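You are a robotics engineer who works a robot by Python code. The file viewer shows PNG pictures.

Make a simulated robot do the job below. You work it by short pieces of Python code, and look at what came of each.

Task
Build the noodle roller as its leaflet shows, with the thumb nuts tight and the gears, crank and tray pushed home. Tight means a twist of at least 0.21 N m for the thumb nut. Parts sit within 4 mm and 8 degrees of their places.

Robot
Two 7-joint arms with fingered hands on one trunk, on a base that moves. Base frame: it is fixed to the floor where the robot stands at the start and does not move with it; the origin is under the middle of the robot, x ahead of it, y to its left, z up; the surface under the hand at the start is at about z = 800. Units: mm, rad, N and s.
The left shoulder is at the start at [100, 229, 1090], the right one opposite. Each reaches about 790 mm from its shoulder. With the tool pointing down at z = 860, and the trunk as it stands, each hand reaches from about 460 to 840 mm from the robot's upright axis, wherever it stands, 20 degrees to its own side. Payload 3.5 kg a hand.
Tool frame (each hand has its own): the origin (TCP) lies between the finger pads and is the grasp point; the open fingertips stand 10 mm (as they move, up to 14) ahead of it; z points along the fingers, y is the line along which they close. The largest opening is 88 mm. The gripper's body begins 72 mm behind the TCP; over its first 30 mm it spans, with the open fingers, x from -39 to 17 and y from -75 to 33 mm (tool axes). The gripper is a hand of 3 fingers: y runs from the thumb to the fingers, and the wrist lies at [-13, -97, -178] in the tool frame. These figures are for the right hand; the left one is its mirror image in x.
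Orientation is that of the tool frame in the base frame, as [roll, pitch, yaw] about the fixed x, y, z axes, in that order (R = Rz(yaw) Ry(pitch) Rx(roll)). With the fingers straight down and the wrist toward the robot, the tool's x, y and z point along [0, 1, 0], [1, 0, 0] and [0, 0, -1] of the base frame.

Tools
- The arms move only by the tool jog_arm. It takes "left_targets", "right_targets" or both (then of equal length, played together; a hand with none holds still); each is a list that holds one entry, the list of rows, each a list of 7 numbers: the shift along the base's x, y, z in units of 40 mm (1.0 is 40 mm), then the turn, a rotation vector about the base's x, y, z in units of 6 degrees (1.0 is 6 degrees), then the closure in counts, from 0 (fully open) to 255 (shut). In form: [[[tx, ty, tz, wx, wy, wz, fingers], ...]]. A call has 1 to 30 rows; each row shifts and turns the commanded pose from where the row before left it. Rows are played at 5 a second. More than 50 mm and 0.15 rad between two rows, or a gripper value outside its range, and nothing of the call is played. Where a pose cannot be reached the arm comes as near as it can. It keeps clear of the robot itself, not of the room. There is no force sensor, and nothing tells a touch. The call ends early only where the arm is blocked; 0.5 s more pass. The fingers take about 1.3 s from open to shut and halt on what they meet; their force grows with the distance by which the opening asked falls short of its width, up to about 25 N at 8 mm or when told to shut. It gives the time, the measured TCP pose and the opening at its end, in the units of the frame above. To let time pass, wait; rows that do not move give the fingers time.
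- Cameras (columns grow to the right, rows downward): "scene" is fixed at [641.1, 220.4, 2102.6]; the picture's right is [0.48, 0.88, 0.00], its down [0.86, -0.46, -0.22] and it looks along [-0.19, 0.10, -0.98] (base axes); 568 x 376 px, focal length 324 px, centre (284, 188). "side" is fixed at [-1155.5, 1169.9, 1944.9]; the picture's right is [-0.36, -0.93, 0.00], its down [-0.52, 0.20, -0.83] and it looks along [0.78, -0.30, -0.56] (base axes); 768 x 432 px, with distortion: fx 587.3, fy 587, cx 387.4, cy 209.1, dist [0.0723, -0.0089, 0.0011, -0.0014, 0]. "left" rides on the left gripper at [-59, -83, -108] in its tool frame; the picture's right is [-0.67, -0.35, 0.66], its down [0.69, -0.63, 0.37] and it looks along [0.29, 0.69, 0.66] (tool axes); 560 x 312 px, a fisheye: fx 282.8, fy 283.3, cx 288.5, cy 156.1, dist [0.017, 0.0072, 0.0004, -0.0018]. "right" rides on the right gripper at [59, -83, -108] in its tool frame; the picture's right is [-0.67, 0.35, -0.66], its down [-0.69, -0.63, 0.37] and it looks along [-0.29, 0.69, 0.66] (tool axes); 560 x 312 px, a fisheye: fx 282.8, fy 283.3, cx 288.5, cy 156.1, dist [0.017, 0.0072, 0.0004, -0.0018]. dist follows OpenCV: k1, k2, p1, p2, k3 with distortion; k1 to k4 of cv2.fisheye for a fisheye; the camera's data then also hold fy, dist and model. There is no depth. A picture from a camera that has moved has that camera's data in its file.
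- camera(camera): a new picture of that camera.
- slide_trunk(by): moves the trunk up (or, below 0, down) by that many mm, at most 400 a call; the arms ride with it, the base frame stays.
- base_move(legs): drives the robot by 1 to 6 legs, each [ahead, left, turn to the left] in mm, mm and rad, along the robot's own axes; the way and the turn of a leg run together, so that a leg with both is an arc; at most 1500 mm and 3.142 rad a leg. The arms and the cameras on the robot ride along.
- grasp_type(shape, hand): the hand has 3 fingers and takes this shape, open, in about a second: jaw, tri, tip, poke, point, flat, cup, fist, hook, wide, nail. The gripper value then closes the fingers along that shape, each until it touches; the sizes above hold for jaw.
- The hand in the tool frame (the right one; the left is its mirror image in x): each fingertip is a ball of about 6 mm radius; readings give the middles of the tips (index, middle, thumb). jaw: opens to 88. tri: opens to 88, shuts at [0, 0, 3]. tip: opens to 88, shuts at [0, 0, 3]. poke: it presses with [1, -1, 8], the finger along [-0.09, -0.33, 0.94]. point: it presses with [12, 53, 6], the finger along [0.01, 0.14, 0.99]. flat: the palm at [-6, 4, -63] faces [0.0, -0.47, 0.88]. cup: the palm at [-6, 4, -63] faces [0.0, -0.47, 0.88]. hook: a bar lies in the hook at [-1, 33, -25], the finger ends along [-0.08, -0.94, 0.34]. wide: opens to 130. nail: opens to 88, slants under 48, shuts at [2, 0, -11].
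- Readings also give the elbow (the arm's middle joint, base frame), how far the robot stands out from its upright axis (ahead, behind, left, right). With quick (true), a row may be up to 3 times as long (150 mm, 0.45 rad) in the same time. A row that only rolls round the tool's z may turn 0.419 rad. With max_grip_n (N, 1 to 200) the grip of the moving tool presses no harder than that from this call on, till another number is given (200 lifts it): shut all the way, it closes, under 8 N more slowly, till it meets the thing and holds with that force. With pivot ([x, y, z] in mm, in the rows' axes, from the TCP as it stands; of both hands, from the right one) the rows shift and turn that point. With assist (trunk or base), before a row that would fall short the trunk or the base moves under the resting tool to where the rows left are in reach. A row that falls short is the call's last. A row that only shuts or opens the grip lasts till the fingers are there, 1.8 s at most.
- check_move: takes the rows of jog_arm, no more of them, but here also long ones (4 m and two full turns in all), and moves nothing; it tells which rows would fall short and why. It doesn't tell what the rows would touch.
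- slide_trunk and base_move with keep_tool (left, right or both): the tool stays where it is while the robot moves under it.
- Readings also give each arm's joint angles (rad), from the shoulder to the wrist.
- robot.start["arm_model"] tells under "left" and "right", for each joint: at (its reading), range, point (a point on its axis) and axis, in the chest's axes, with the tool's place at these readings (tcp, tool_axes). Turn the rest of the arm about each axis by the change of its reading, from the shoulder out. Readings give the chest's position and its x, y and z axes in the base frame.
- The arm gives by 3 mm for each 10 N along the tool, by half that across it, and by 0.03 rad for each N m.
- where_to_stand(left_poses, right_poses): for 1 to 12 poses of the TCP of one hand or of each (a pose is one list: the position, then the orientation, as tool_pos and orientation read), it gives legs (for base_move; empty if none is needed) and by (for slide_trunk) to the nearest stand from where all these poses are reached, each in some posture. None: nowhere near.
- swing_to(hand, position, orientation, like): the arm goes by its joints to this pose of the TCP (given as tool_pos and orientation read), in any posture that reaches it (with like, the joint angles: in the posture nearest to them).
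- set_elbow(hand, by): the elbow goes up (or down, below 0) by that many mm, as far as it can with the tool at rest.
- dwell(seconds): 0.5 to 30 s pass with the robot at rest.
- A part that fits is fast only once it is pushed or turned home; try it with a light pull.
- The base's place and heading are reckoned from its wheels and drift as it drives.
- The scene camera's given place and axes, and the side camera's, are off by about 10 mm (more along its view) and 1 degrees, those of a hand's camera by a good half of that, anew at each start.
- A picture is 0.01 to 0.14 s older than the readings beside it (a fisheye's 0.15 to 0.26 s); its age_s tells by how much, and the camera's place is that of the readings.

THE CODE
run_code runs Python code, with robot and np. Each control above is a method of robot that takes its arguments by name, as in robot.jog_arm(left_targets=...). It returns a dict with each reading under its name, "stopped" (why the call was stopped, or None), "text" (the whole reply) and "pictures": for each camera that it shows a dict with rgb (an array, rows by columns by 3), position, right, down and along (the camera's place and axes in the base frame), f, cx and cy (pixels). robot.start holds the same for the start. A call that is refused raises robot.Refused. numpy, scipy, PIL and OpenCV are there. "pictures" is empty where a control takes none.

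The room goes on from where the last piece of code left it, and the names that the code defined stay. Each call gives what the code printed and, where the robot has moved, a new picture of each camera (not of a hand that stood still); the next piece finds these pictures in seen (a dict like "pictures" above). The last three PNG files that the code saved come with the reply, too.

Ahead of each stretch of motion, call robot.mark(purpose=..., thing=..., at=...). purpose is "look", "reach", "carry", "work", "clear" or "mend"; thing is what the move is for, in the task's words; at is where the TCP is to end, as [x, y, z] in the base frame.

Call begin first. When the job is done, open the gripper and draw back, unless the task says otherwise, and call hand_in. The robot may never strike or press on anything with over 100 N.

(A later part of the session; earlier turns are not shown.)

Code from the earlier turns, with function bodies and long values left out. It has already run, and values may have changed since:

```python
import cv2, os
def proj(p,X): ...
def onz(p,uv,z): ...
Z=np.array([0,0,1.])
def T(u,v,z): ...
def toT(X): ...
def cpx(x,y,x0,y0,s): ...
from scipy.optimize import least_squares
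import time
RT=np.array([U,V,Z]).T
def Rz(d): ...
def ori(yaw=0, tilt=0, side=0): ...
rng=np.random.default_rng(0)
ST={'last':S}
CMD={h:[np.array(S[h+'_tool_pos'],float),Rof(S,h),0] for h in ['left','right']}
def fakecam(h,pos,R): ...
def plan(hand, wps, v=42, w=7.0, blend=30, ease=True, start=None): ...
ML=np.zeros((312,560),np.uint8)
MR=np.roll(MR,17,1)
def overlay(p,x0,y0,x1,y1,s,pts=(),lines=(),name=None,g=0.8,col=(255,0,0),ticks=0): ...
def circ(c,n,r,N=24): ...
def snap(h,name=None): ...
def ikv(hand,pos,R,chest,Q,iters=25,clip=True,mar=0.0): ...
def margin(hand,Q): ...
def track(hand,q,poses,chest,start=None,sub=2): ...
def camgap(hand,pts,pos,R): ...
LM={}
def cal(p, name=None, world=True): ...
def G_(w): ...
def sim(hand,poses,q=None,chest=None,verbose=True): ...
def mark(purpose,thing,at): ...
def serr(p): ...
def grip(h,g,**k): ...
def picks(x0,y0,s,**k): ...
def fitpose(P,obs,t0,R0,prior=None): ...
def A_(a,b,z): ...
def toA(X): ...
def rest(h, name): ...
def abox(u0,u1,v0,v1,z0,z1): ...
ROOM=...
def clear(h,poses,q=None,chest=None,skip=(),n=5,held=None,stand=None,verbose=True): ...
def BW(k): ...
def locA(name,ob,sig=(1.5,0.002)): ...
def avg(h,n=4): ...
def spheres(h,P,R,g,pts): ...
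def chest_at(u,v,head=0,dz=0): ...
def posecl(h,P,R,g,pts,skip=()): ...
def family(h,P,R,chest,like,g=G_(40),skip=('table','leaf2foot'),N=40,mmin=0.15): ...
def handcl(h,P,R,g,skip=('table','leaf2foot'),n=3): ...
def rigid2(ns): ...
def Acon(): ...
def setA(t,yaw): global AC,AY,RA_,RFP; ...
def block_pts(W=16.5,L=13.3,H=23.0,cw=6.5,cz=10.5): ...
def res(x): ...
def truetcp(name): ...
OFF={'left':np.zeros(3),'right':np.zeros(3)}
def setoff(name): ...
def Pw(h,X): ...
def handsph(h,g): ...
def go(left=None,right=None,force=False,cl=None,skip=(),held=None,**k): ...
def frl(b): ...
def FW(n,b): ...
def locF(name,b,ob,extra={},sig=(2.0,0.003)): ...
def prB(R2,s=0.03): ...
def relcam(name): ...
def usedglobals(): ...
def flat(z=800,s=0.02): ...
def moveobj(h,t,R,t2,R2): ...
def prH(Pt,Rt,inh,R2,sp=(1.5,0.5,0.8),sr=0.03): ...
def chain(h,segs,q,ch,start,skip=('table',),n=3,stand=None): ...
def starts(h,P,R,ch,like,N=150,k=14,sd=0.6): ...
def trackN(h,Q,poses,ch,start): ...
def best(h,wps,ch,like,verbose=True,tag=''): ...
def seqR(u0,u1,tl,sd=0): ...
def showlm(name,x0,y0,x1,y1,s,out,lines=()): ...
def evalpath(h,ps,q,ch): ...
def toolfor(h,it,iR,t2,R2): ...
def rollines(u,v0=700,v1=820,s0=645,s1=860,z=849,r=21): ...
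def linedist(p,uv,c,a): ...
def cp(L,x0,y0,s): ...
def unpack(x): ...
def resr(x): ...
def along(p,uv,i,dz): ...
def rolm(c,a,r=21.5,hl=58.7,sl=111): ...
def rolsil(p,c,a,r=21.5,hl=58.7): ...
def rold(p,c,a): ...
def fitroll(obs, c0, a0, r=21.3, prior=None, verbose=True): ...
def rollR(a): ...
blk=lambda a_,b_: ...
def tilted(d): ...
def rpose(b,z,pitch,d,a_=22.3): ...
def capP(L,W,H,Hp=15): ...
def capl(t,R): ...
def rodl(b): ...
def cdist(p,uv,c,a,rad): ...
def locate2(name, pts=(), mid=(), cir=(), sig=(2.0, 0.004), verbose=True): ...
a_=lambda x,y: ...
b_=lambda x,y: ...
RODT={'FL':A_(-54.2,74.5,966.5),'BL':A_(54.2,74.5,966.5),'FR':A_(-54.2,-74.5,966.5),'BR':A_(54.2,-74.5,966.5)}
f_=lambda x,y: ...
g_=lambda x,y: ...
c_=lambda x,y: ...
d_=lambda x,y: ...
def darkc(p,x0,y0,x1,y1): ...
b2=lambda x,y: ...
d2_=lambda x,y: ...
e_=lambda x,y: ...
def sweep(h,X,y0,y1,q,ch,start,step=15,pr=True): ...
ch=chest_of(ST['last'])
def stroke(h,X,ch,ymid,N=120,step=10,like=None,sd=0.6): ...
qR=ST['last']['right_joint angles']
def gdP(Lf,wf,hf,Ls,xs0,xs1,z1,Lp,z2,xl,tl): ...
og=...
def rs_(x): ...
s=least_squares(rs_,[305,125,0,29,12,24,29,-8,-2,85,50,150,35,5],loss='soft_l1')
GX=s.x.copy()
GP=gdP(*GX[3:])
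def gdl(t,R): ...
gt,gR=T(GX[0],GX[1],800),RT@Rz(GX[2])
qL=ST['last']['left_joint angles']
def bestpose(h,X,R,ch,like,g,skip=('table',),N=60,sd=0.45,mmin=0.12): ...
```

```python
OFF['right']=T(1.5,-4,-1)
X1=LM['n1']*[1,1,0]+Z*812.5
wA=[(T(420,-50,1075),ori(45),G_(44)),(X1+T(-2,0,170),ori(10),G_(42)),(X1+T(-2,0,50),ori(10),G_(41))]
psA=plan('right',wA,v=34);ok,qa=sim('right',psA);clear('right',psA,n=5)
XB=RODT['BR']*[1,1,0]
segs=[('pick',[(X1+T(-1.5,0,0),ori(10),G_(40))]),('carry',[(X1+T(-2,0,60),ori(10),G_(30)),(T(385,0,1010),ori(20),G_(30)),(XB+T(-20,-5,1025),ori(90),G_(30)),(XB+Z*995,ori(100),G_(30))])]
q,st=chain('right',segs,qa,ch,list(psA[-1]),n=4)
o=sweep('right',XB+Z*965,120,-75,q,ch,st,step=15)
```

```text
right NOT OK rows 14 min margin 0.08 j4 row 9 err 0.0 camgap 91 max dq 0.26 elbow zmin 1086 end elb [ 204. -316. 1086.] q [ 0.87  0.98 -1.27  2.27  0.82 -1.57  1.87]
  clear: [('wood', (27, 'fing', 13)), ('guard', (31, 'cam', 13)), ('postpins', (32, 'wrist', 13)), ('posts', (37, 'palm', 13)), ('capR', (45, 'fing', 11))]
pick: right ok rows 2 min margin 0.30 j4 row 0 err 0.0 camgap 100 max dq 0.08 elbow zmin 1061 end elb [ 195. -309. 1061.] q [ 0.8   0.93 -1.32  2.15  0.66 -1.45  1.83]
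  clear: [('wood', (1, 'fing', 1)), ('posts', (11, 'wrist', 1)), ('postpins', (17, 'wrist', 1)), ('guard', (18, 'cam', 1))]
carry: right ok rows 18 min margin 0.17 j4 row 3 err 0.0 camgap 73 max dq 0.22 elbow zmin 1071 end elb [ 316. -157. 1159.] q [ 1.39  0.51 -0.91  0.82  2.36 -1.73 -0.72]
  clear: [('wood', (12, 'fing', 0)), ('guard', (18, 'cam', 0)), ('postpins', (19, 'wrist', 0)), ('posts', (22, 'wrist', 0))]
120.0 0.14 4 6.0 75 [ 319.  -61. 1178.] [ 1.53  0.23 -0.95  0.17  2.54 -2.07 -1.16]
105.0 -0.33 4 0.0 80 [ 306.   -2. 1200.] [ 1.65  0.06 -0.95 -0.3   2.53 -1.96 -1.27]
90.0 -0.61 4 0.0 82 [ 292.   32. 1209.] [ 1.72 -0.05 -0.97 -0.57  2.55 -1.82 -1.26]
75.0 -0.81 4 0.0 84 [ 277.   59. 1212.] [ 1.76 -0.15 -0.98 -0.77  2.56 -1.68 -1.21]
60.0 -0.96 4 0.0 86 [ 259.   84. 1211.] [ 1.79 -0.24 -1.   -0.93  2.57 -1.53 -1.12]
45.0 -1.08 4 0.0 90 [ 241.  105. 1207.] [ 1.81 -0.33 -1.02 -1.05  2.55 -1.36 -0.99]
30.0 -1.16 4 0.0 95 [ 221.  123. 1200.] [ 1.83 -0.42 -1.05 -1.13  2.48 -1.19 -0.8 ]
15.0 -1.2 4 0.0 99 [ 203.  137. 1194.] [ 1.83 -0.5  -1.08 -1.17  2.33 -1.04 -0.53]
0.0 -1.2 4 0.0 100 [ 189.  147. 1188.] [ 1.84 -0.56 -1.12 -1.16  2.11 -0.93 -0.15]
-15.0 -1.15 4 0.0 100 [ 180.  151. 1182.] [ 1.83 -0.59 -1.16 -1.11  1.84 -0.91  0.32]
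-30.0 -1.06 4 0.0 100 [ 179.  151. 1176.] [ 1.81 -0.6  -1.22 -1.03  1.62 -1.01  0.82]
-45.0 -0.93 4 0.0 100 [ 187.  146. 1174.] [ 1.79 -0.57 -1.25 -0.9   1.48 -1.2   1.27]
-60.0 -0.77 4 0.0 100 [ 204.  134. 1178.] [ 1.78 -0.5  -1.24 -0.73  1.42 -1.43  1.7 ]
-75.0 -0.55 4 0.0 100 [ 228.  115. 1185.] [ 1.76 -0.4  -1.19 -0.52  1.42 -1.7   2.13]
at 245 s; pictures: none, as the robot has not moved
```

```python
def sweep2(h,X,ys,q,ch,pr=True):
    out=[];SP=[]
    for y in ys:
        q,pts,e=track(h,q,[(X,ori(y),0)],ch,sub=3)[-1];m,j=margin(h,q)
        out.append((y,round(float(m),2),int(j),round(float(e),1),round(float(camgap(h,pts,X,ori(y)))),toT(pts[3]).round(0),q.round(2),posecl(h,X,ori(y),G_(40),pts,('capL','capR')+tuple(k for k in ROOM if k.startswith('rod')))))
        SP.append(spheres(h,X,ori(y),G_(40),pts)[1:])
        if pr: print(*out[-1])
    return out,SP
o,SP=sweep2('right',XB+Z*965,[100,105,100,85,70,55,40,25,10,-5,-20,-35,-50,-65],q,ch)
SX=np.vstack([s[0] for s in SP]);SR=np.concatenate([s[1] for s in SP])
def visible(h,P,R,X):
    p=fakecam(h,P,R);uv=proj(p,X);M=cv2.dilate((ML if h=='left' else MR).astype(np.uint8),np.ones((13,13),np.uint8))
    return all(12<a<548 and 12<b<300 and M[int(b),int(a)]==0 for a,b in uv) and ((X-p['position'])@p['along']>0).all(),np.linalg.norm(X.mean(0)-p['position']),uv.mean(0)
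def findpark(h,tg,SX,SR,q0,ch,box,yaws,tilts=(-10,50),N=4000,gap=35,k=8):
    out=[]
    for i in range(N):
        P=T(*[rng.uniform(*b) for b in box]);y=rng.uniform(*yaws);tl=rng.uniform(*tilts);R=ori(y,tl,0)
        ok,d,uv=visible(h,P,R,tg)
        if not ok: continue
        n,X,r_=handsph(h,G_(40));X=np.vstack([X@R.T+P,P+R@np.array([13*(1 if h=='left' else -1),-97,-178])]);r_=np.r_[r_,45]
        g=(np.linalg.norm(X[:,None]-SX[None],axis=2)-r_[:,None]-SR[None]).min()
        if g<gap: continue
        out.append((d,P,y,tl,g,uv))
    out.sort(key=lambda a:a[0]);res_=[]
    for d,P,y,tl,g,uv in out[:60]:
        ps=plan(h,[(P,ori(y,tl,0),G_(40))]);tr=track(h,q0,ps,ch);q,pts,e=tr[-1];m=min(margin(h,t_[0])[0] for t_ in tr);c=posecl(h,P,ori(y,tl,0),G_(40),pts)
        if m>0.15 and e<0.5 and c[0]>25: res_.append((round(d),toT(P).round(0),round(y),round(tl),round(g),uv.round(0),c,round(float(m),2)));print(res_[-1])
        if len(res_)>=k: break
    return res_
tg=np.array([RODT['BR']+Z*z for z in(-20,0,30)]+[RODT['FR']+Z*z for z in(-20,0,30)])
_=findpark('left',tg,SX,SR,qL,ch,[(380,620),(200,380),(940,1100)],(-110,-20))
```

```text
100 0.54 5 0.0 76 [ 313. -153. 1145.] [ 1.35  0.48 -0.92  0.79  2.32 -1.68 -0.78] (19, 'rollR', 'fing')
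105 0.5 5 0.0 73 [ 316. -137. 1149.] [ 1.37  0.44 -0.91  0.69  2.37 -1.77 -0.86] (19, 'rollR', 'fing')
100 0.54 5 0.0 76 [ 313. -153. 1145.] [ 1.35  0.48 -0.92  0.79  2.32 -1.68 -0.78] (19, 'rollR', 'fing')
85 0.7 5 0.0 88 [ 304. -189. 1138.] [ 1.29  0.59 -0.95  1.03  2.17 -1.43 -0.54] (22, 'rollR', 'fing')
70 0.89 5 0.0 97 [ 296. -213. 1140.] [ 1.27  0.68 -1.01  1.22  1.98 -1.23 -0.24] (26, 'rollR', 'fing')
55 1.11 5 0.0 100 [ 292. -228. 1149.] [ 1.28  0.74 -1.09  1.36  1.75 -1.09  0.15] (26, 'frameR', 'thumb')
40 1.04 4 0.0 100 [ 292. -233. 1159.] [ 1.31  0.77 -1.16  1.47  1.51 -1.06  0.6 ] (25, 'frameR', 'thumb')
25 0.97 4 0.0 100 [ 294. -229. 1164.] [ 1.34  0.76 -1.21  1.54  1.33 -1.16  1.05] (21, 'pinR', 'thumb')
10 0.95 4 0.0 100 [ 300. -217. 1168.] [ 1.37  0.73 -1.25  1.56  1.26 -1.34  1.45] (19, 'pinR', 'thumb')
-5 0.97 4 0.0 100 [ 307. -199. 1171.] [ 1.4   0.67 -1.28  1.54  1.27 -1.55  1.8 ] (17, 'rollR2', 'thumb')
-20 0.88 7 0.0 100 [ 314. -176. 1174.] [ 1.44  0.6  -1.31  1.48  1.36 -1.75  2.13] (15, 'rollR2', 'thumb')
-35 0.58 7 0.0 100 [ 320. -149. 1179.] [ 1.49  0.52 -1.34  1.38  1.49 -1.94  2.42] (15, 'rollR2', 'thumb')
-50 0.31 7 0.0 100 [ 323. -121. 1183.] [ 1.53  0.44 -1.37  1.24  1.65 -2.09  2.69] (18, 'rollR2', 'thumb')
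-65 0.07 7 0.0 100 [ 323.  -90. 1188.] [ 1.57  0.35 -1.41  1.06  1.83 -2.22  2.93] (19, 'rollR', 'thumb')
(269, array([ 483.,  225., 1016.]), -39, 42, 41, array([452.,  92.]), (45, 'pinL', 'thumb'), 0.45)
(273, array([ 456.,  216., 1046.]), -28, 40, 38, array([471., 117.]), (57, 'rod-5474', 'thumb'), 0.25)
(279, array([ 504.,  229., 1036.]), -48, 48, 37, array([471., 120.]), (58, 'pinL', 'thumb'), 0.61)
(281, array([ 477.,  238., 1017.]), -37, 38, 53, array([450.,  79.]), (53, 'rod-5474', 'thumb'), 0.41)
(283, array([ 519.,  245., 1009.]), -50, 48, 57, array([462.,  86.]), (53, 'pinL', 'thumb'), 0.68)
(284, array([516., 218., 990.]), -68, 42, 42, array([391., 106.]), (27, 'pinL', 'thumb'), 0.68)
(287, array([ 415.,  202., 1036.]), -23, 18, 41, array([400.,  80.]), (66, 'rod-5474', 'thumb'), 0.19)
(288, array([ 504.,  233., 1061.]), -45, 46, 36, array([490., 131.]), (72, 'ring', 'upper'), 0.55)
at 245 s; pictures: none, as the robot has not moved
```

```python
wA=[(T(425,-45,1060),ori(40),G_(44)),(X1+T(22,-3,140),ori(10),G_(42)),(X1+T(-2,0,62),ori(10),G_(41)),(X1+T(-2,0,45),ori(10),G_(41))]
wA=[(Pw('right',a),b,c) for a,b,c in wA]
psA=plan('right',wA,v=34);sim('right',psA);clear('right',psA,n=5)
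PL,RL=T(490,240,1028),ori(-43,42)
psL=plan('left',[(T(494,110,1030),ori(-75,12),G_(40)),(PL,RL,G_(40))],v=30,w=6.5);sim('left',psL);clear('left',psL,n=4)
mark('reach','thumb nut',X1)
go(left=psL,right=psA,cl=12)
pR=rest('right','n1a');pL=snap('left','n1aL')
def nutl(c,a=Z,h=15.5,r=16): return [circ(c,a,r,36),circ(c-a*h,a,r,36),circ(c,a,4.2,16)]
overlay(cal('n1a'),0,0,560,312,2,lines=nutl(LM['n1'])+nutl(LM['n2']),name='a.png')
overlay(cal('n1aL'),340,0,560,200,5,lines=rodl(-74.5)+rodl(74.5),name='b.png')
```

```text
right ok rows 13 min margin 0.18 j4 row 9 err 0.0 camgap 91 max dq 0.25 elbow zmin 1077 end elb [ 203. -313. 1077.] q [ 0.85  0.96 -1.25  2.26  0.82 -1.58  1.86]
  clear: [('wood', (24, 'fing', 12)), ('guard', (26, 'cam', 12)), ('postpins', (33, 'wrist', 12)), ('capR', (37, 'fing', 9)), ('posts', (38, 'palm', 12))]
left NOT OK rows 11 min margin 0.51 j4 row 10 err 0.0 camgap 88 max dq 0.13 elbow zmin 957 end elb [138. 500. 957.] q [ 0.43  0.51 -0.18  2.01  1.17 -0.92  0.03]
  clear: [('pinR', (39, 'fing', 0)), ('pinL', (47, 'thumb', 7)), ('rod54-74', (50, 'fing', 0)), ('rod-5474', (53, 'thumb', 7))]
left NOT OK rows 11 min margin 0.51 j4 row 10 err 0.0 camgap 88 max dq 0.13 elbow zmin 957 end elb [138. 500. 957.] q [ 0.43  0.51 -0.18  2.01  1.17 -0.92  0.03]
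  clear: [('pinR', (39, 'fing', 0)), ('pinL', (47, 'thumb', 7)), ('rod54-74', (50, 'fing', 0)), ('rod-5474', (53, 'thumb', 7))]
Traceback (most recent call last):
  File "code211", line 7, in <module>
    go(left=psL,right=psA,cl=12)
    ~~^^^^^^^^^^^^^^^^^^^^^^^^^^
  File "code78", line 10, in go
    if not ok and not force: raise RuntimeError('path not ok')
                             ^^^^^^^^^^^^^^^^^^^^^^^^^^^^^^^^^
RuntimeError: path not ok
at 245 s; pictures: scene, side
```

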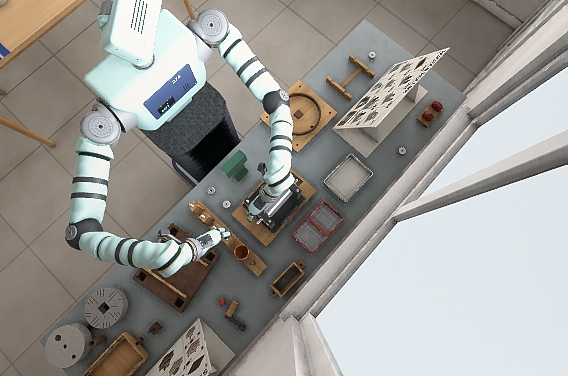

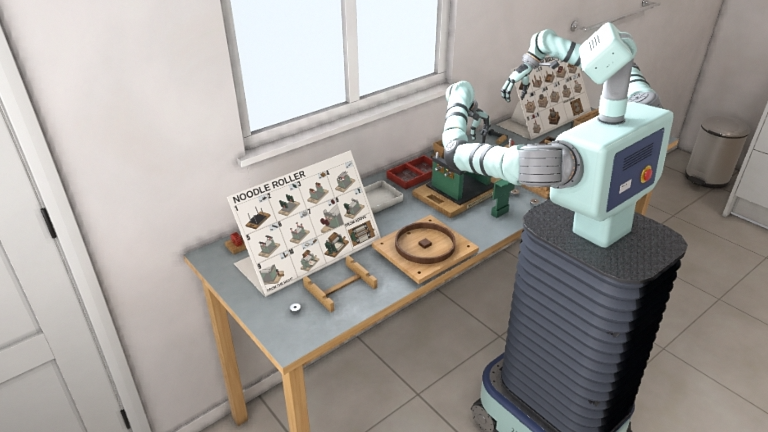

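```python
PL,RL=T(490,240,1035),ori(-44,37)
psL=plan('left',[(T(494,110,1030),ori(-75,12),G_(40)),(PL,RL,G_(40))],v=30,w=6.5)
print(visible('left',PL,RL,tg))
mark('reach','thumb nut',X1)
go(left=psL,right=psA,cl=12)
pR=rest('right','n1a');pL=snap('left','n1aL')
def nutl(c,a=Z,h=15.5,r=16): return [circ(c,a,r,36),circ(c-a*h,a,r,36),circ(c,a,4.2,16)]
overlay(cal('n1a'),0,0,560,312,2,lines=nutl(LM['n1'])+nutl(LM['n2']),name='a.png')
overlay(cal('n1aL'),340,0,560,200,5,lines=rodl(-74.5)+rodl(74.5),name='b.png')
```

```text
(np.True_, np.float64(292.36386043082945), array([450.8868513 ,  95.21978435]))
left ok rows 10 min margin 0.50 j4 row 9 err 0.0 camgap 88 max dq 0.14 elbow zmin 975 end elb [157. 512. 975.] q [ 0.5   0.57 -0.21  2.01  1.21 -1.03  0.16]
  clear: [('pinR', (39, 'fing', 0)), ('rod54-74', (50, 'fing', 0)), ('pinL', (52, 'thumb', 6)), ('capR', (53, 'fing', 0))]
right ok rows 13 min margin 0.18 j4 row 9 err 0.0 camgap 91 max dq 0.25 elbow zmin 1077 end elb [ 203. -313. 1077.] q [ 0.85  0.96 -1.25  2.26  0.82 -1.58  1.86]
  clear: [('wood', (24, 'fing', 12)), ('guard', (26, 'cam', 12)), ('postpins', (33, 'wrist', 12)), ('capR', (37, 'fing', 9))]
t 248.8 stopped None base [-73.6, 111.6, 0.324] chest [-76.0, 112.8, 1198.1]
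left T [ 489.5  238.1 1035.8] err [-0.5 -1.9  0.8] rot err [ 0.13 -0.11  0.1 ] w 38.6 elb [160. 515. 976.] q [ 0.51  0.58 -0.23  2.02  1.18 -1.02  0.18]
right T [354.   -8.7 858.8] err [ 1.8 -4.1  0.3] rot err [ 0.22 -0.29 -0.16] w 42.0 elb [ 195. -316. 1076.] q [ 0.81  0.97 -1.22  2.27  0.8  -1.58  1.84]
right settled [354.1  -9.2 858.6] err [ 1.9 -4.5  0.1] [ 0.16 -0.37 -0.27]
at 249 s; pictures: scene, right, left, side, a.png, b.png
```

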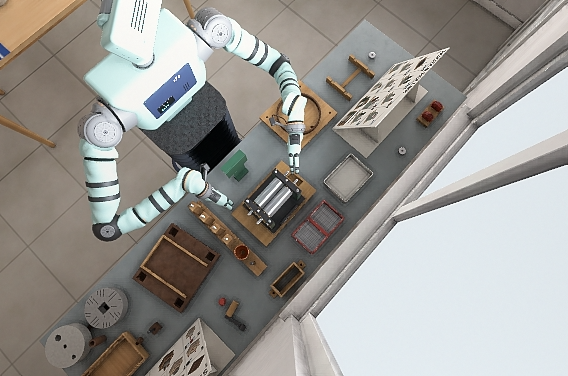

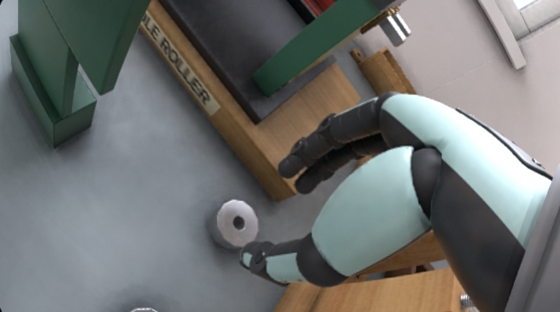

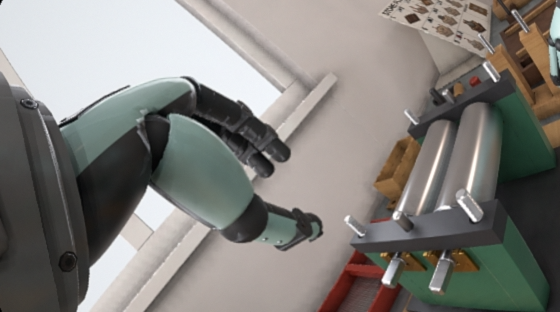

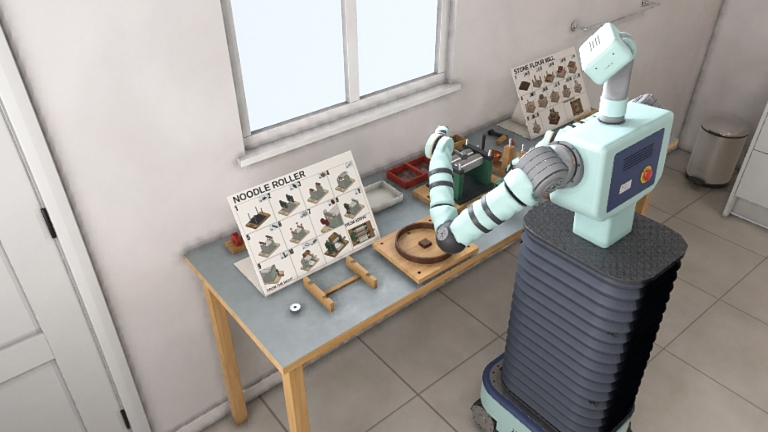

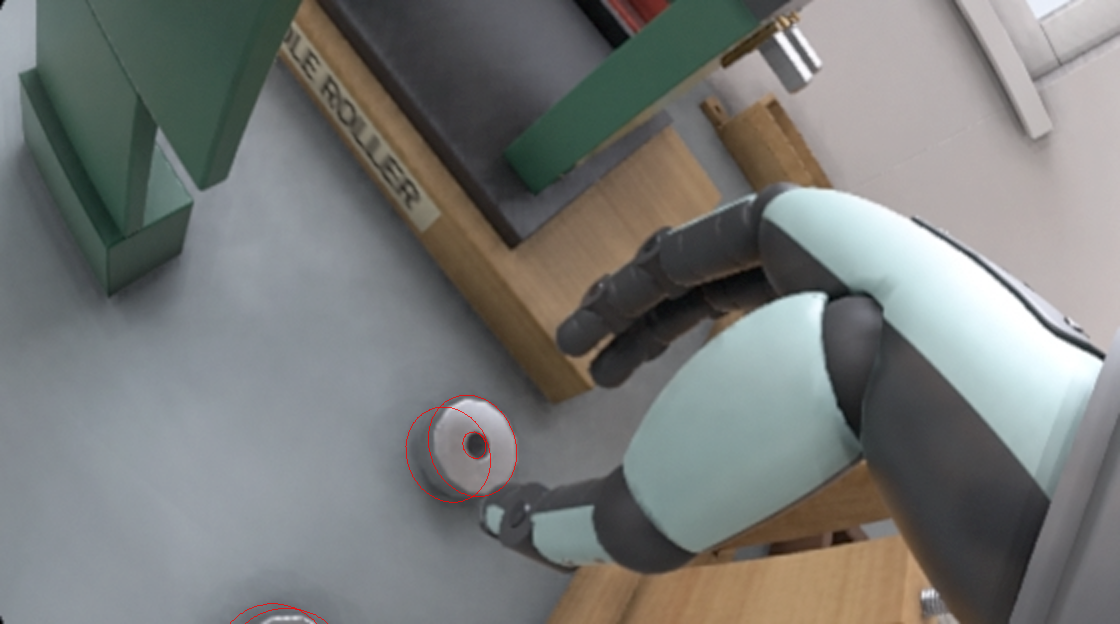

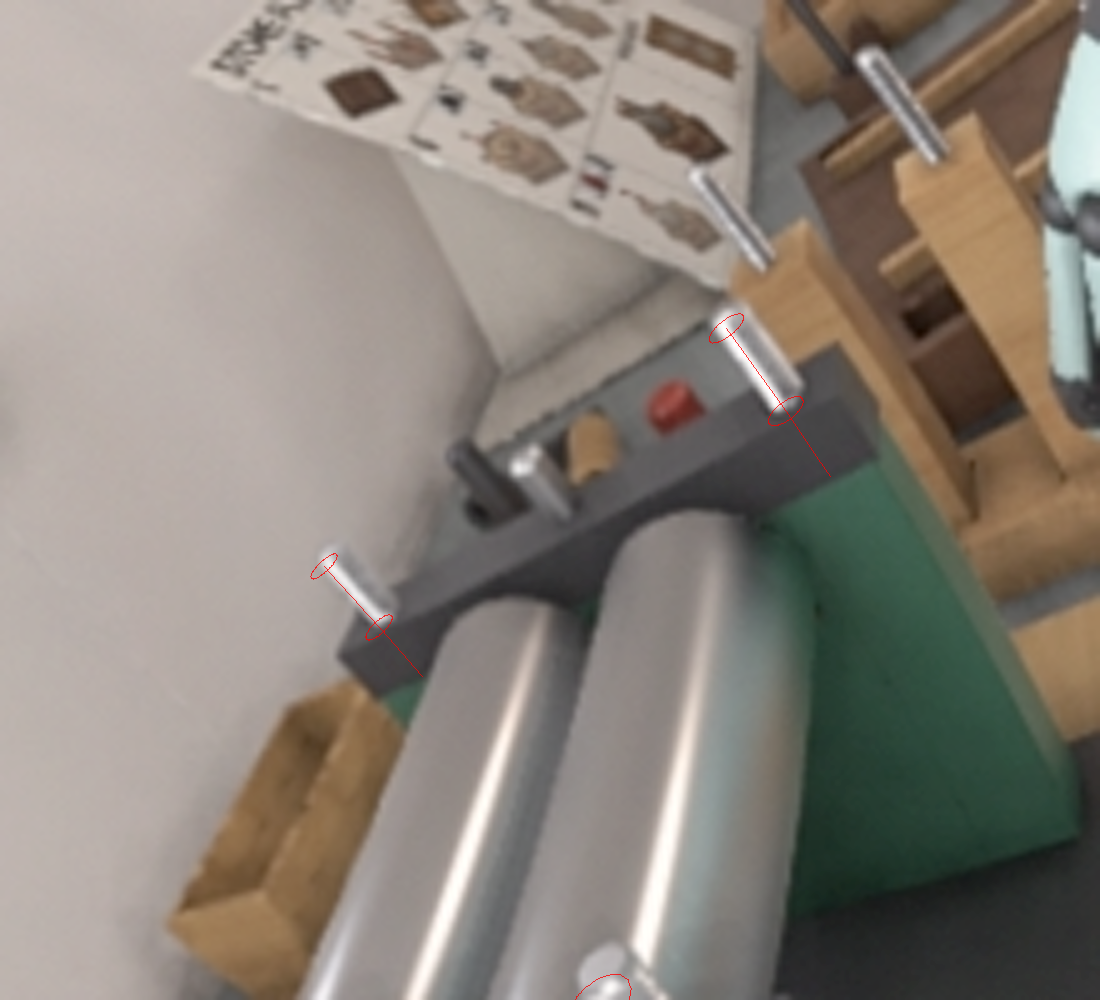

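```python
overlay(cal('n1a'),195,188,275,262,13,name='a.png',ticks=10,g=0.8)
print(ST['last']['right_fingertips'])
```

```text
[[4.8, 26.9, 2.8], [-9.0, 27.3, 2.7], [0.4, -26.3, 1.5]]
at 249 s; pictures: a.png
```

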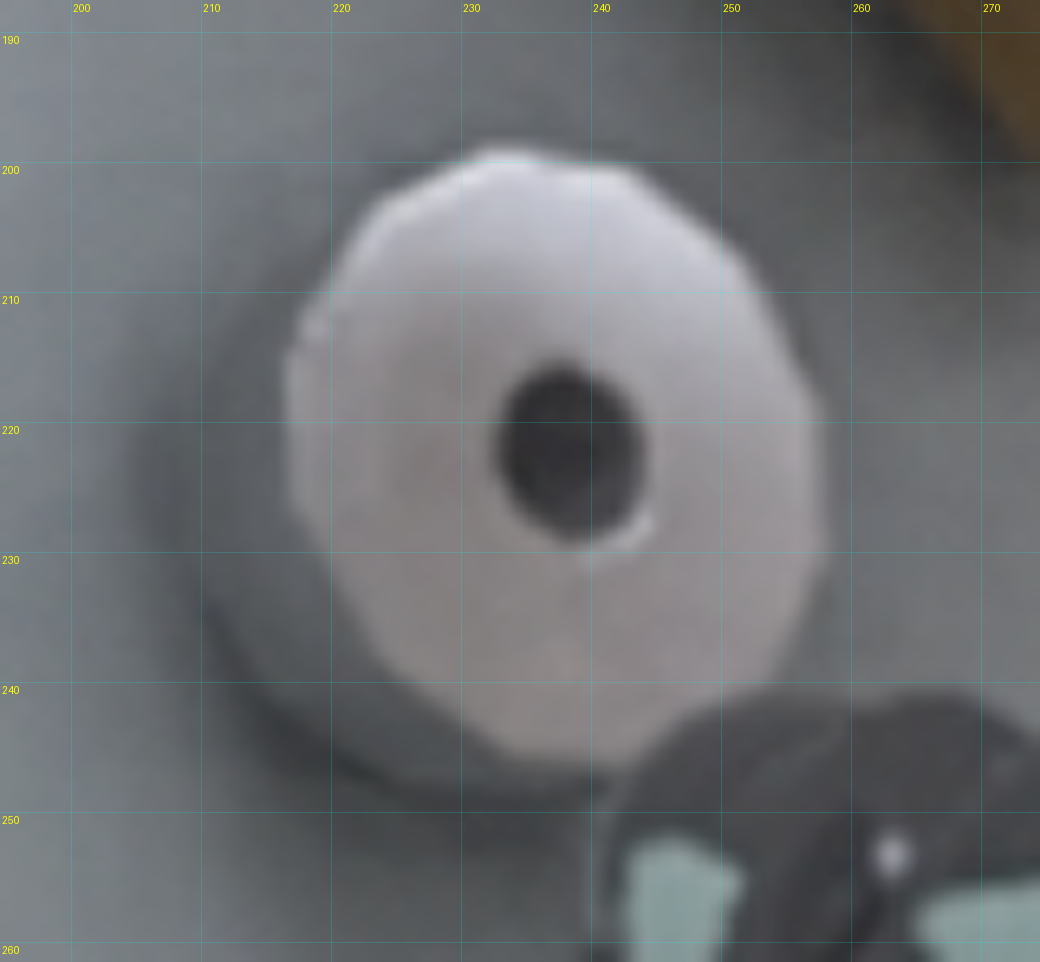

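```python
p=cal('n1a');h_=lambda x,y:np.array(cpx(x,y,195,188,13))
vs={0:h_(490,143),1:h_(628,166),2:h_(747,256),3:h_(822,400),4:h_(831,565),7:h_(510,759),8:h_(385,667),9:h_(290,507),10:h_(283,350),11:h_(372,206)}
def nutv(c,r,ph,R=np.eye(3)): return [c+R@RT@np.array([np.cos(np.radians(ph-30*k)),np.sin(np.radians(ph-30*k)),0])*r for k in range(12)]
def rs_(x,z):
    c=T(x[0],x[1],z);V_=nutv(c,x[2],x[3])
    return np.r_[(proj(p,[V_[k] for k in vs])-np.array(list(vs.values()))).ravel(),(proj(p,c)-h_(571,455)).ravel(),cdist(p,[h_(208,605),h_(272,722),h_(390,792),h_(520,803)],c-Z*x[4],Z,x[2]*0.985)]
for z in(814,815.5):
    s=min((least_squares(rs_,[356,-9,16,ph,15],args=(z,)) for ph in(0,60,120)),key=lambda s:s.cost);print(z,s.x.round(2),s.fun.std().round(2))
for X,xy in((A_(-95,-150,800),(555,404)),(A_(-84,-94.6,825.5),(514,247)),(FW('bBR',-74.5),(537,193))): print(toT(X).round(1),toT(onz(p,np.array(xy)/2-.25,X[2])).round(1))
```

```text
814 [357.19  -9.9   15.62  58.48  11.86] 0.34
815.5 [356.26  -9.48  15.47  58.48  11.74] 0.34
[400.2 -24.6 800. ] [405.  -26.8 800. ]
[410.5  31.  825.5] [414.   30.5 825.5]
[429.7  41.5 832. ] [435.3  41.2 832. ]
at 249 s; pictures: none, as the robot has not moved
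```

```python
overlay(cal('n1a'),0,0,345,215,3,name='a.png',ticks=20,g=0.7,lines=gdl(gt,gR)+[[A_(-95,-150,800),A_(-95,-150,825.5),A_(-95,150,825.5)],[A_(-95,-150,825.5),A_(95,-150,825.5)],[A_(-84,-94.6,825.5),A_(-84,-94.6,832),A_(84,-94.6,832)],[A_(-84,-94.6,832),A_(-84,94.6,832)],[FW('bFR',-74.5),FW('bBR',-74.5),FW('tBR',-74.5)]])
overlay(cal('n1a'),0,20,130,160,7,name='b.png',ticks=10,g=0.6)
overlay(cal('n1a'),230,50,345,215,6,name='c.png',ticks=10,g=0.6)
```

```text
at 249 s; pictures: a.png, b.png, c.png
```

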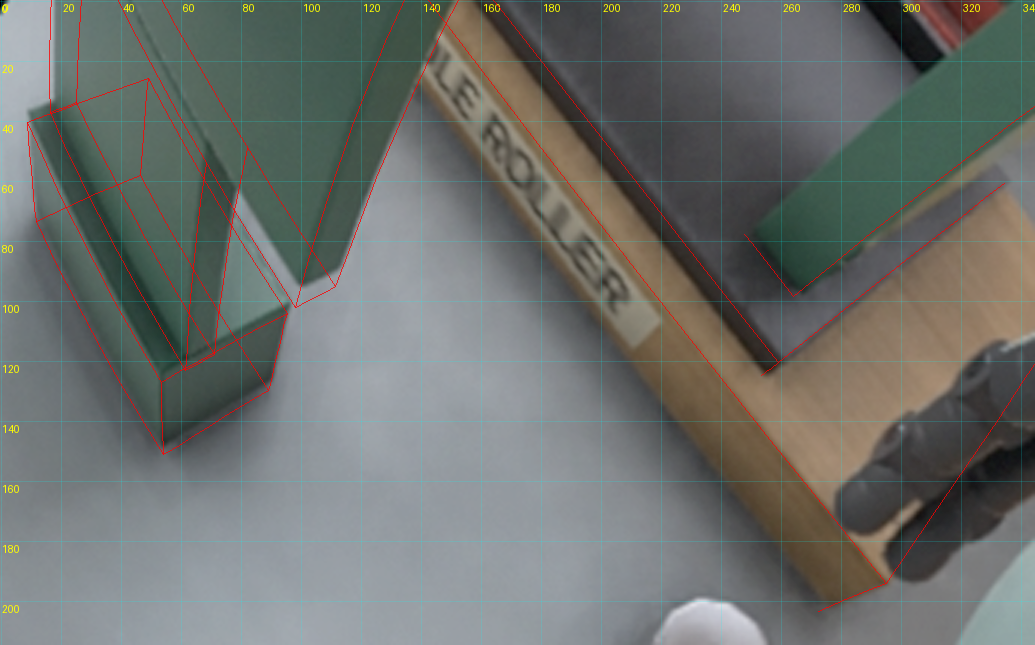

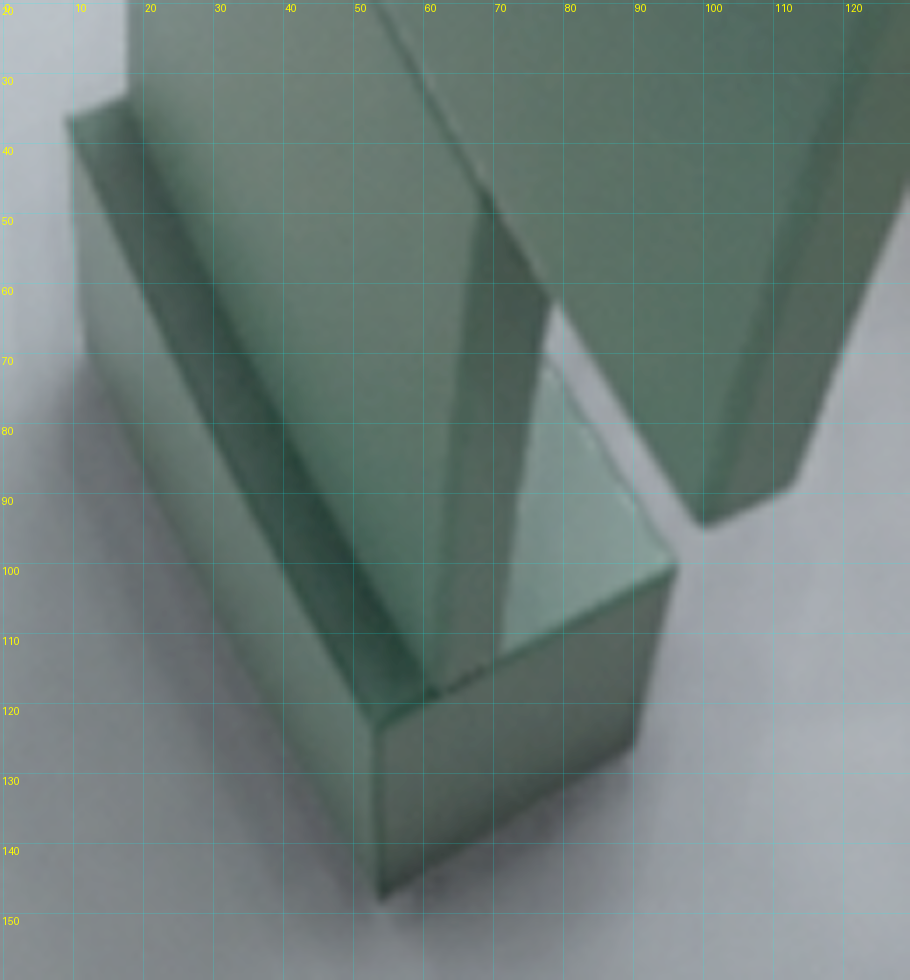

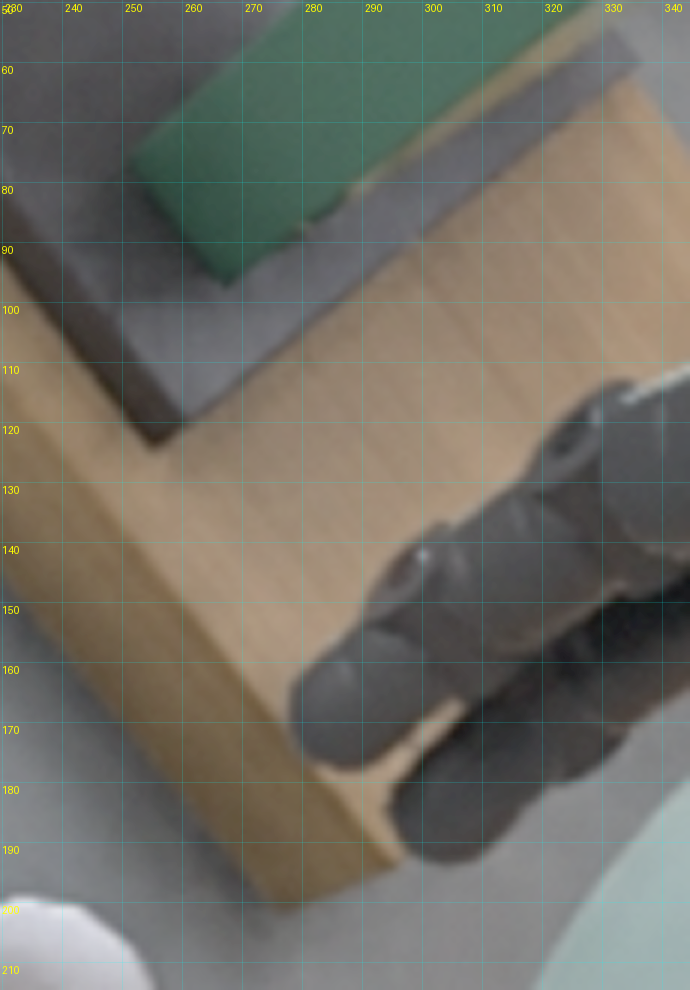

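```python
OFF['right']=T(1.9,-4.3,0.2)
Rn=ori(10)
tg1=Pw('right',T(354.6,-8.0,812.3))
ps=plan('right',[(tg1+Z*14,Rn,G_(40.5)),(tg1,Rn,G_(40.5))],v=18,blend=6)
go(right=ps,max_grip_n=12)
time.sleep(0.3)
grip('right',255,max_grip_n=12)
pR=snap('right','n1b');serr(pR)
mark('carry','thumb nut',RODT['BR'])
go(right=plan('right',[(tg1+Z*25,Rn,255)],v=12))
pR=rest('right','n1c');print(ST['last']['right_fingertips'])
overlay(cal('n1b'),220,130,340,240,8,name='a.png',ticks=10)
overlay(cal('n1c'),220,130,340,240,8,name='b.png',ticks=10)
```

```text
right ok rows 4 min margin 0.27 j4 row 0 err 0.0 camgap 100 max dq 0.05 elbow zmin 1050 end elb [ 189. -305. 1050.] q [ 0.76  0.91 -1.27  2.15  0.66 -1.48  1.8 ]
  clear: [('wood', (1, 'fing', 3)), ('table', (3, 'fing', 3)), ('guard', (15, 'cam', 2)), ('posts', (15, 'wrist', 3))]
t 250.1 stopped None base [-73.6, 111.6, 0.324] chest [-77.6, 111.3, 1199.3]
right T [352.2  -6.2 810.1] err [-0.6 -2.6 -2. ] rot err [ 0.08 -0.49 -0.21] w 41.6 elb [ 185. -305. 1052.] q [ 0.75  0.91 -1.28  2.15  0.64 -1.47  1.82]
t 251.0 stopped None base [-73.6, 111.6, 0.324] chest [-77.1, 111.4, 1199.2]
right T [354.   -6.6 809.9] err [ 1.2 -3.  -2.2] rot err [ 0.21 -0.23 -0.16] w 25.4 elb [ 187. -307. 1051.] q [ 0.76  0.91 -1.28  2.15  0.65 -1.47  1.82]
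[[4.5, 16.1, 3.2], [-9.4, 17.8, 3.9], [-0.1, -21.9, 2.9]]
right settled [353.6  -5.8 811.2] err [ 0.9 -2.1 -0.9] [ 0.24 -0.33 -0.25]
right ok rows 4 min margin 0.31 j4 row 3 err 0.0 camgap 100 max dq 0.03 elbow zmin 1054 end elb [ 194. -308. 1064.] q [ 0.8   0.93 -1.26  2.2   0.74 -1.53  1.83]
  clear: [('table', (8, 'fing', 0)), ('wood', (14, 'fing', 0)), ('guard', (15, 'cam', 0)), ('posts', (17, 'wrist', 0))]
t 252.3 stopped None base [-73.6, 111.6, 0.324] chest [-76.8, 111.7, 1199.5]
right T [354.2  -6.2 835.5] err [ 1.5 -2.6 -1.6] rot err [ 0.18 -0.35 -0.27] w 22.0 elb [ 189. -311. 1063.] q [ 0.78  0.94 -1.25  2.21  0.72 -1.53  1.83]
right settled [353.9  -5.5 835.2] err [ 1.2 -1.8 -1.9] [ 0.15 -0.39 -0.26]
[[5.5, 13.2, 2.0], [-9.4, 17.8, 3.9], [-0.2, -20.2, 1.8]]
at 252 s; pictures: scene, right, side, a.png, b.png
```

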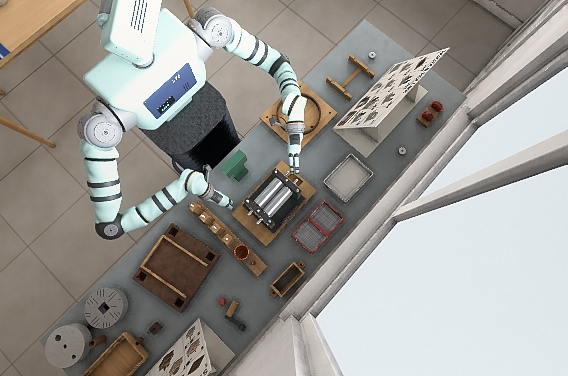

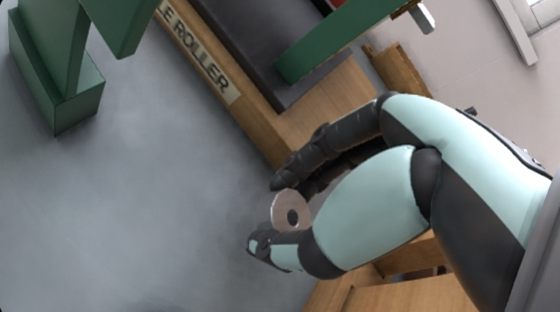

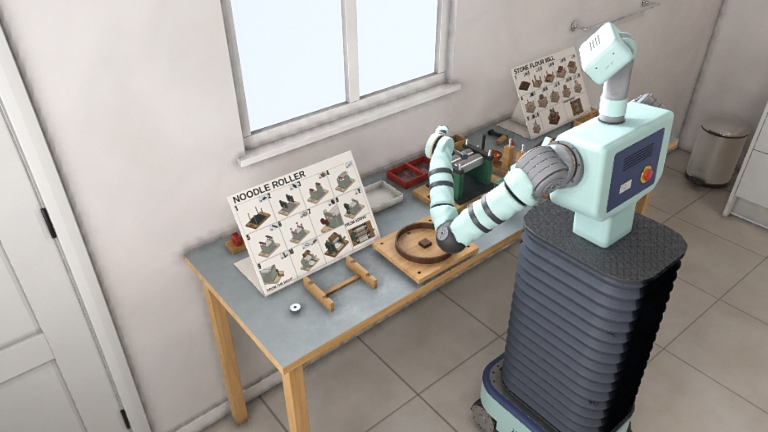

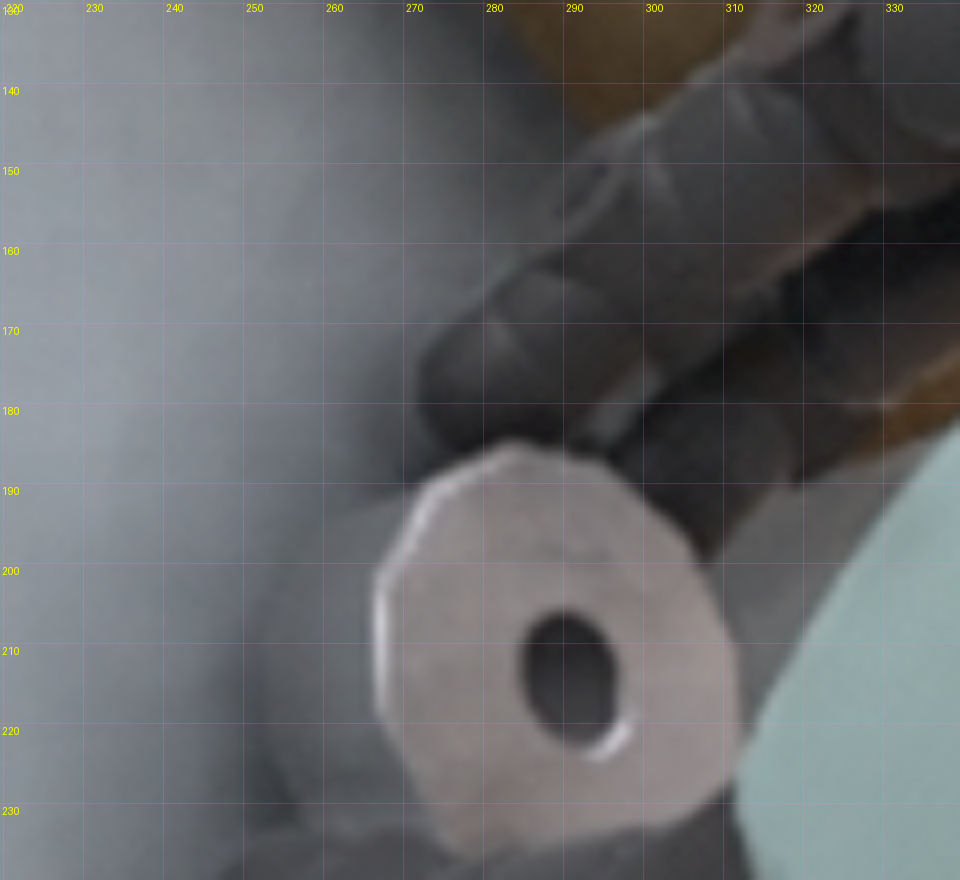

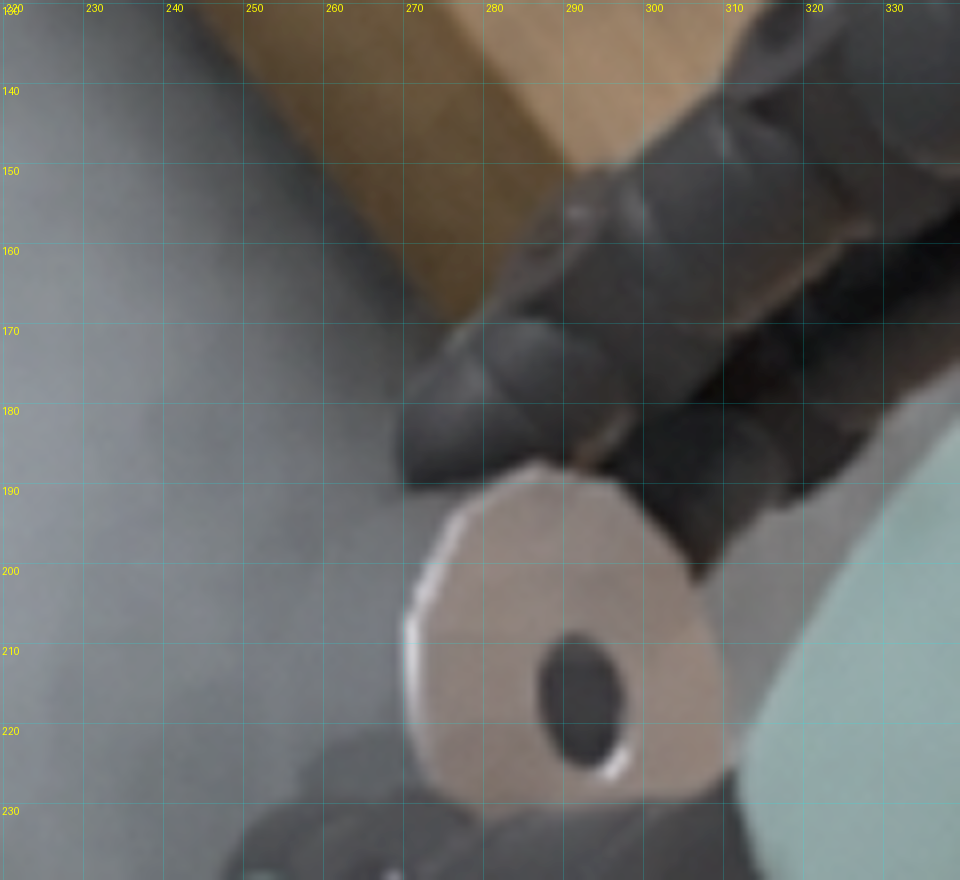

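```python
NP={k:np.array([np.cos(np.radians(-30*k)),np.sin(np.radians(-30*k)),0])*15.5 for k in range(12)};NP['c']=np.zeros(3)
k_=lambda x,y:np.array(cpx(x,y,220,130,8))
o1={0:k_(512,437),1:k_(603,457),2:k_(688,530),3:k_(738,652),9:k_(375,718),10:k_(373,592),11:k_(424,487),'c':k_(571,681)}
o2={0:k_(537,458),1:k_(617,478),2:k_(688,552),3:k_(724,668),9:k_(408,738),10:k_(403,622),11:k_(452,510),'c':k_(582,701)}
for nm,o in(('n1b',o1),('n1c',o2)):
    Pt,Rt=truetcp(nm)
    t,R=fitpose(NP,{nm:o},Pt+Z*2,RT@Rz(58));print('in hand',(Rt.T@(t-Pt)).round(1),'axis',(Rt.T@R[:,2]).round(3))
    overlay(cal(nm),220,130,340,240,8,lines=nutl(t,R[:,2],14,15.5),name='a.png' if nm=='n1b' else 'b.png',g=0.6)
```

```text
rms 0.43 max 1.08 t [352.4 -10.5 814.7] sd [1.5 0.7 1.7] [1.28 1.36 0.6 ]
[[ 0.537 -0.842 -0.046]
 [ 0.842  0.539 -0.022]
 [ 0.044 -0.027  0.999]]
in hand [-4.4 -2.  -3.5] axis [-0.011 -0.043 -0.999]
rms 0.56 max 1.30 t [354.6 -12.8 835.8] sd [1.6 0.7 1.8] [1.32 1.24 0.66]
[[ 0.516 -0.856 -0.03 ]
 [ 0.845  0.515 -0.143]
 [ 0.138  0.048  0.989]]
in hand [-7.3 -0.5 -0.6] axis [-0.135 -0.047 -0.99 ]
at 252 s; pictures: a.png, b.png
```

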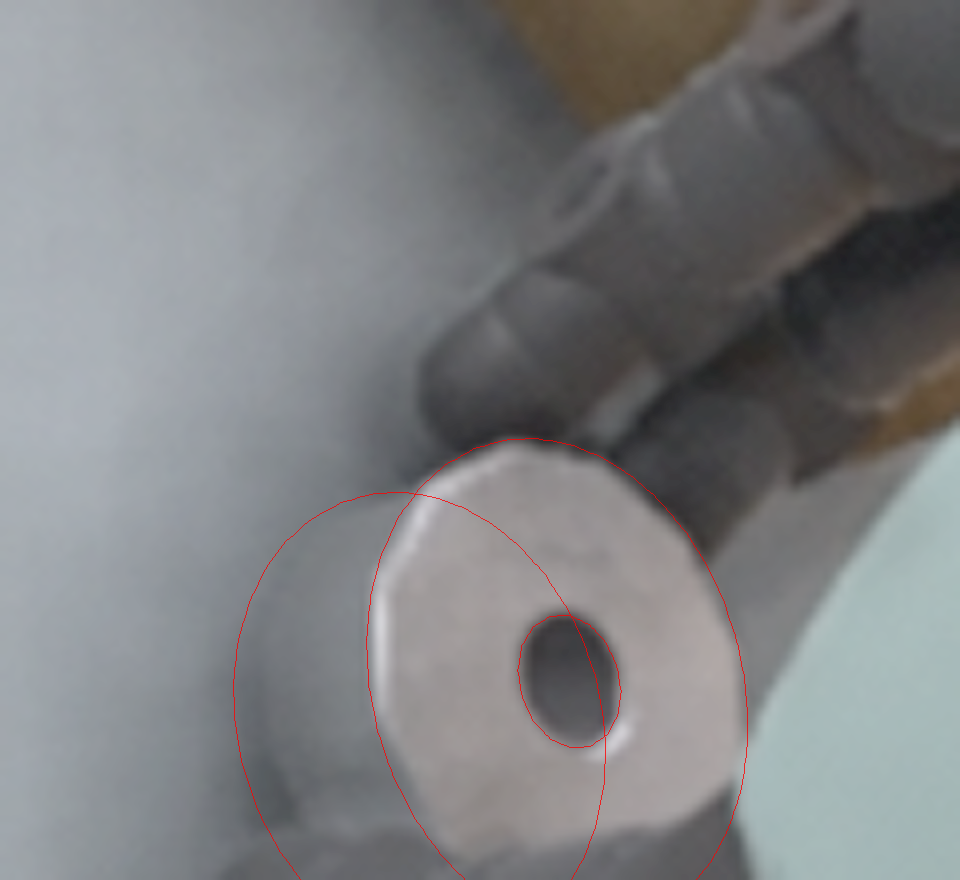

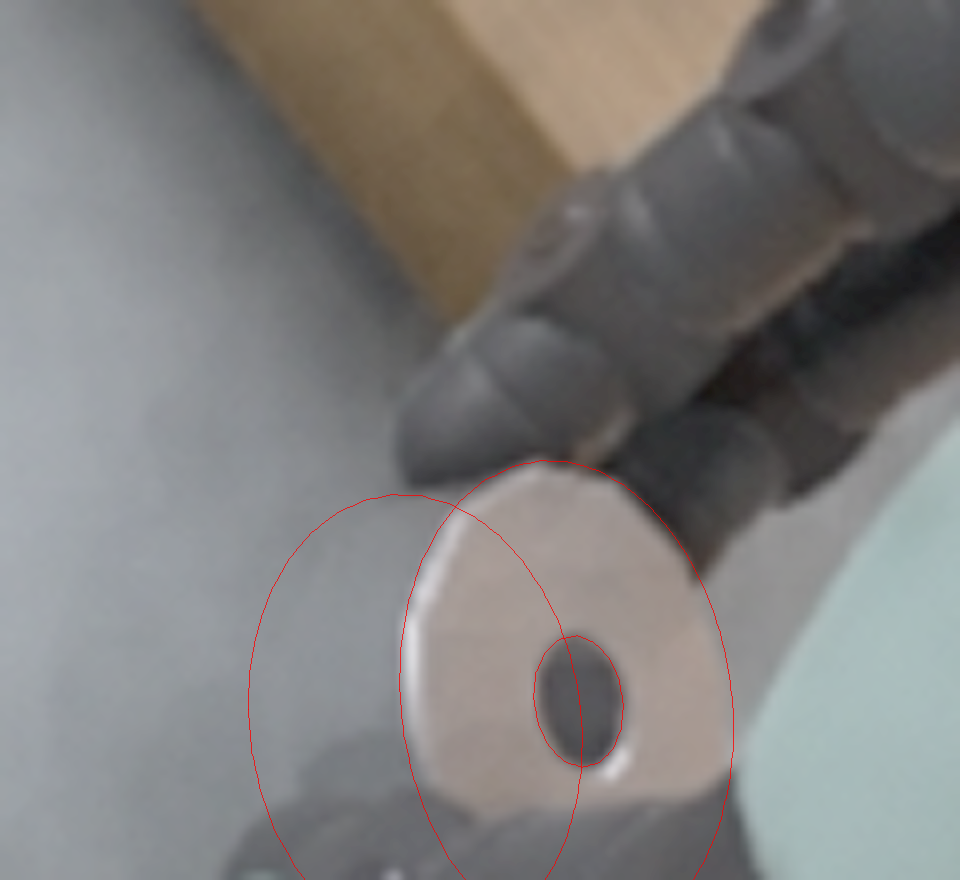

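```python
mark('mend','thumb nut',X1)
OFF['right']=T(1.2,-2.1,-1.4)
P=CMD['right'][0]
go(right=plan('right',[(P+T(-4,2,-21),Rn,255)],v=12))
grip('right',G_(42),max_grip_n=12)
pR=rest('right','n1d')
overlay(cal('n1d'),220,130,340,240,8,name='a.png',ticks=10)
```

```text
right ok rows 3 min margin 0.32 j4 row 0 err 0.0 camgap 100 max dq 0.04 elbow zmin 1051 end elb [ 189. -304. 1051.] q [ 0.76  0.9  -1.28  2.16  0.67 -1.5   1.82]
  clear: [('table', (7, 'fing', 2)), ('guard', (16, 'cam', 0)), ('posts', (18, 'wrist', 2)), ('wood', (18, 'fing', 2))]
t 253.4 stopped None base [-73.6, 111.6, 0.324] chest [-76.8, 111.7, 1199.5]
right T [349.3  -2.2 814.3] err [ 0.6 -0.6 -1.8] rot err [ 0.07 -0.37 -0.16] w 22.0 elb [ 189. -305. 1048.] q [ 0.74  0.91 -1.27  2.17  0.65 -1.5   1.82]
t 254.7 stopped None base [-73.6, 111.6, 0.324] chest [-76.9, 111.7, 1199.5]
right T [349.4  -2.3 814.6] err [ 0.6 -0.7 -1.5] rot err [ 0.13 -0.42 -0.16] w 41.5 elb [ 189. -305. 1048.] q [ 0.74  0.91 -1.27  2.17  0.66 -1.5   1.82]
[[5.7, 27.0, 2.1], [-8.4, 27.5, 2.8], [-1.5, -28.5, 1.8]]
right settled [350.1  -4.2 815.2] err [ 1.4 -2.5 -0.9] [ 0.09 -0.38 -0.18]
at 255 s; pictures: scene, right, side, a.png
```

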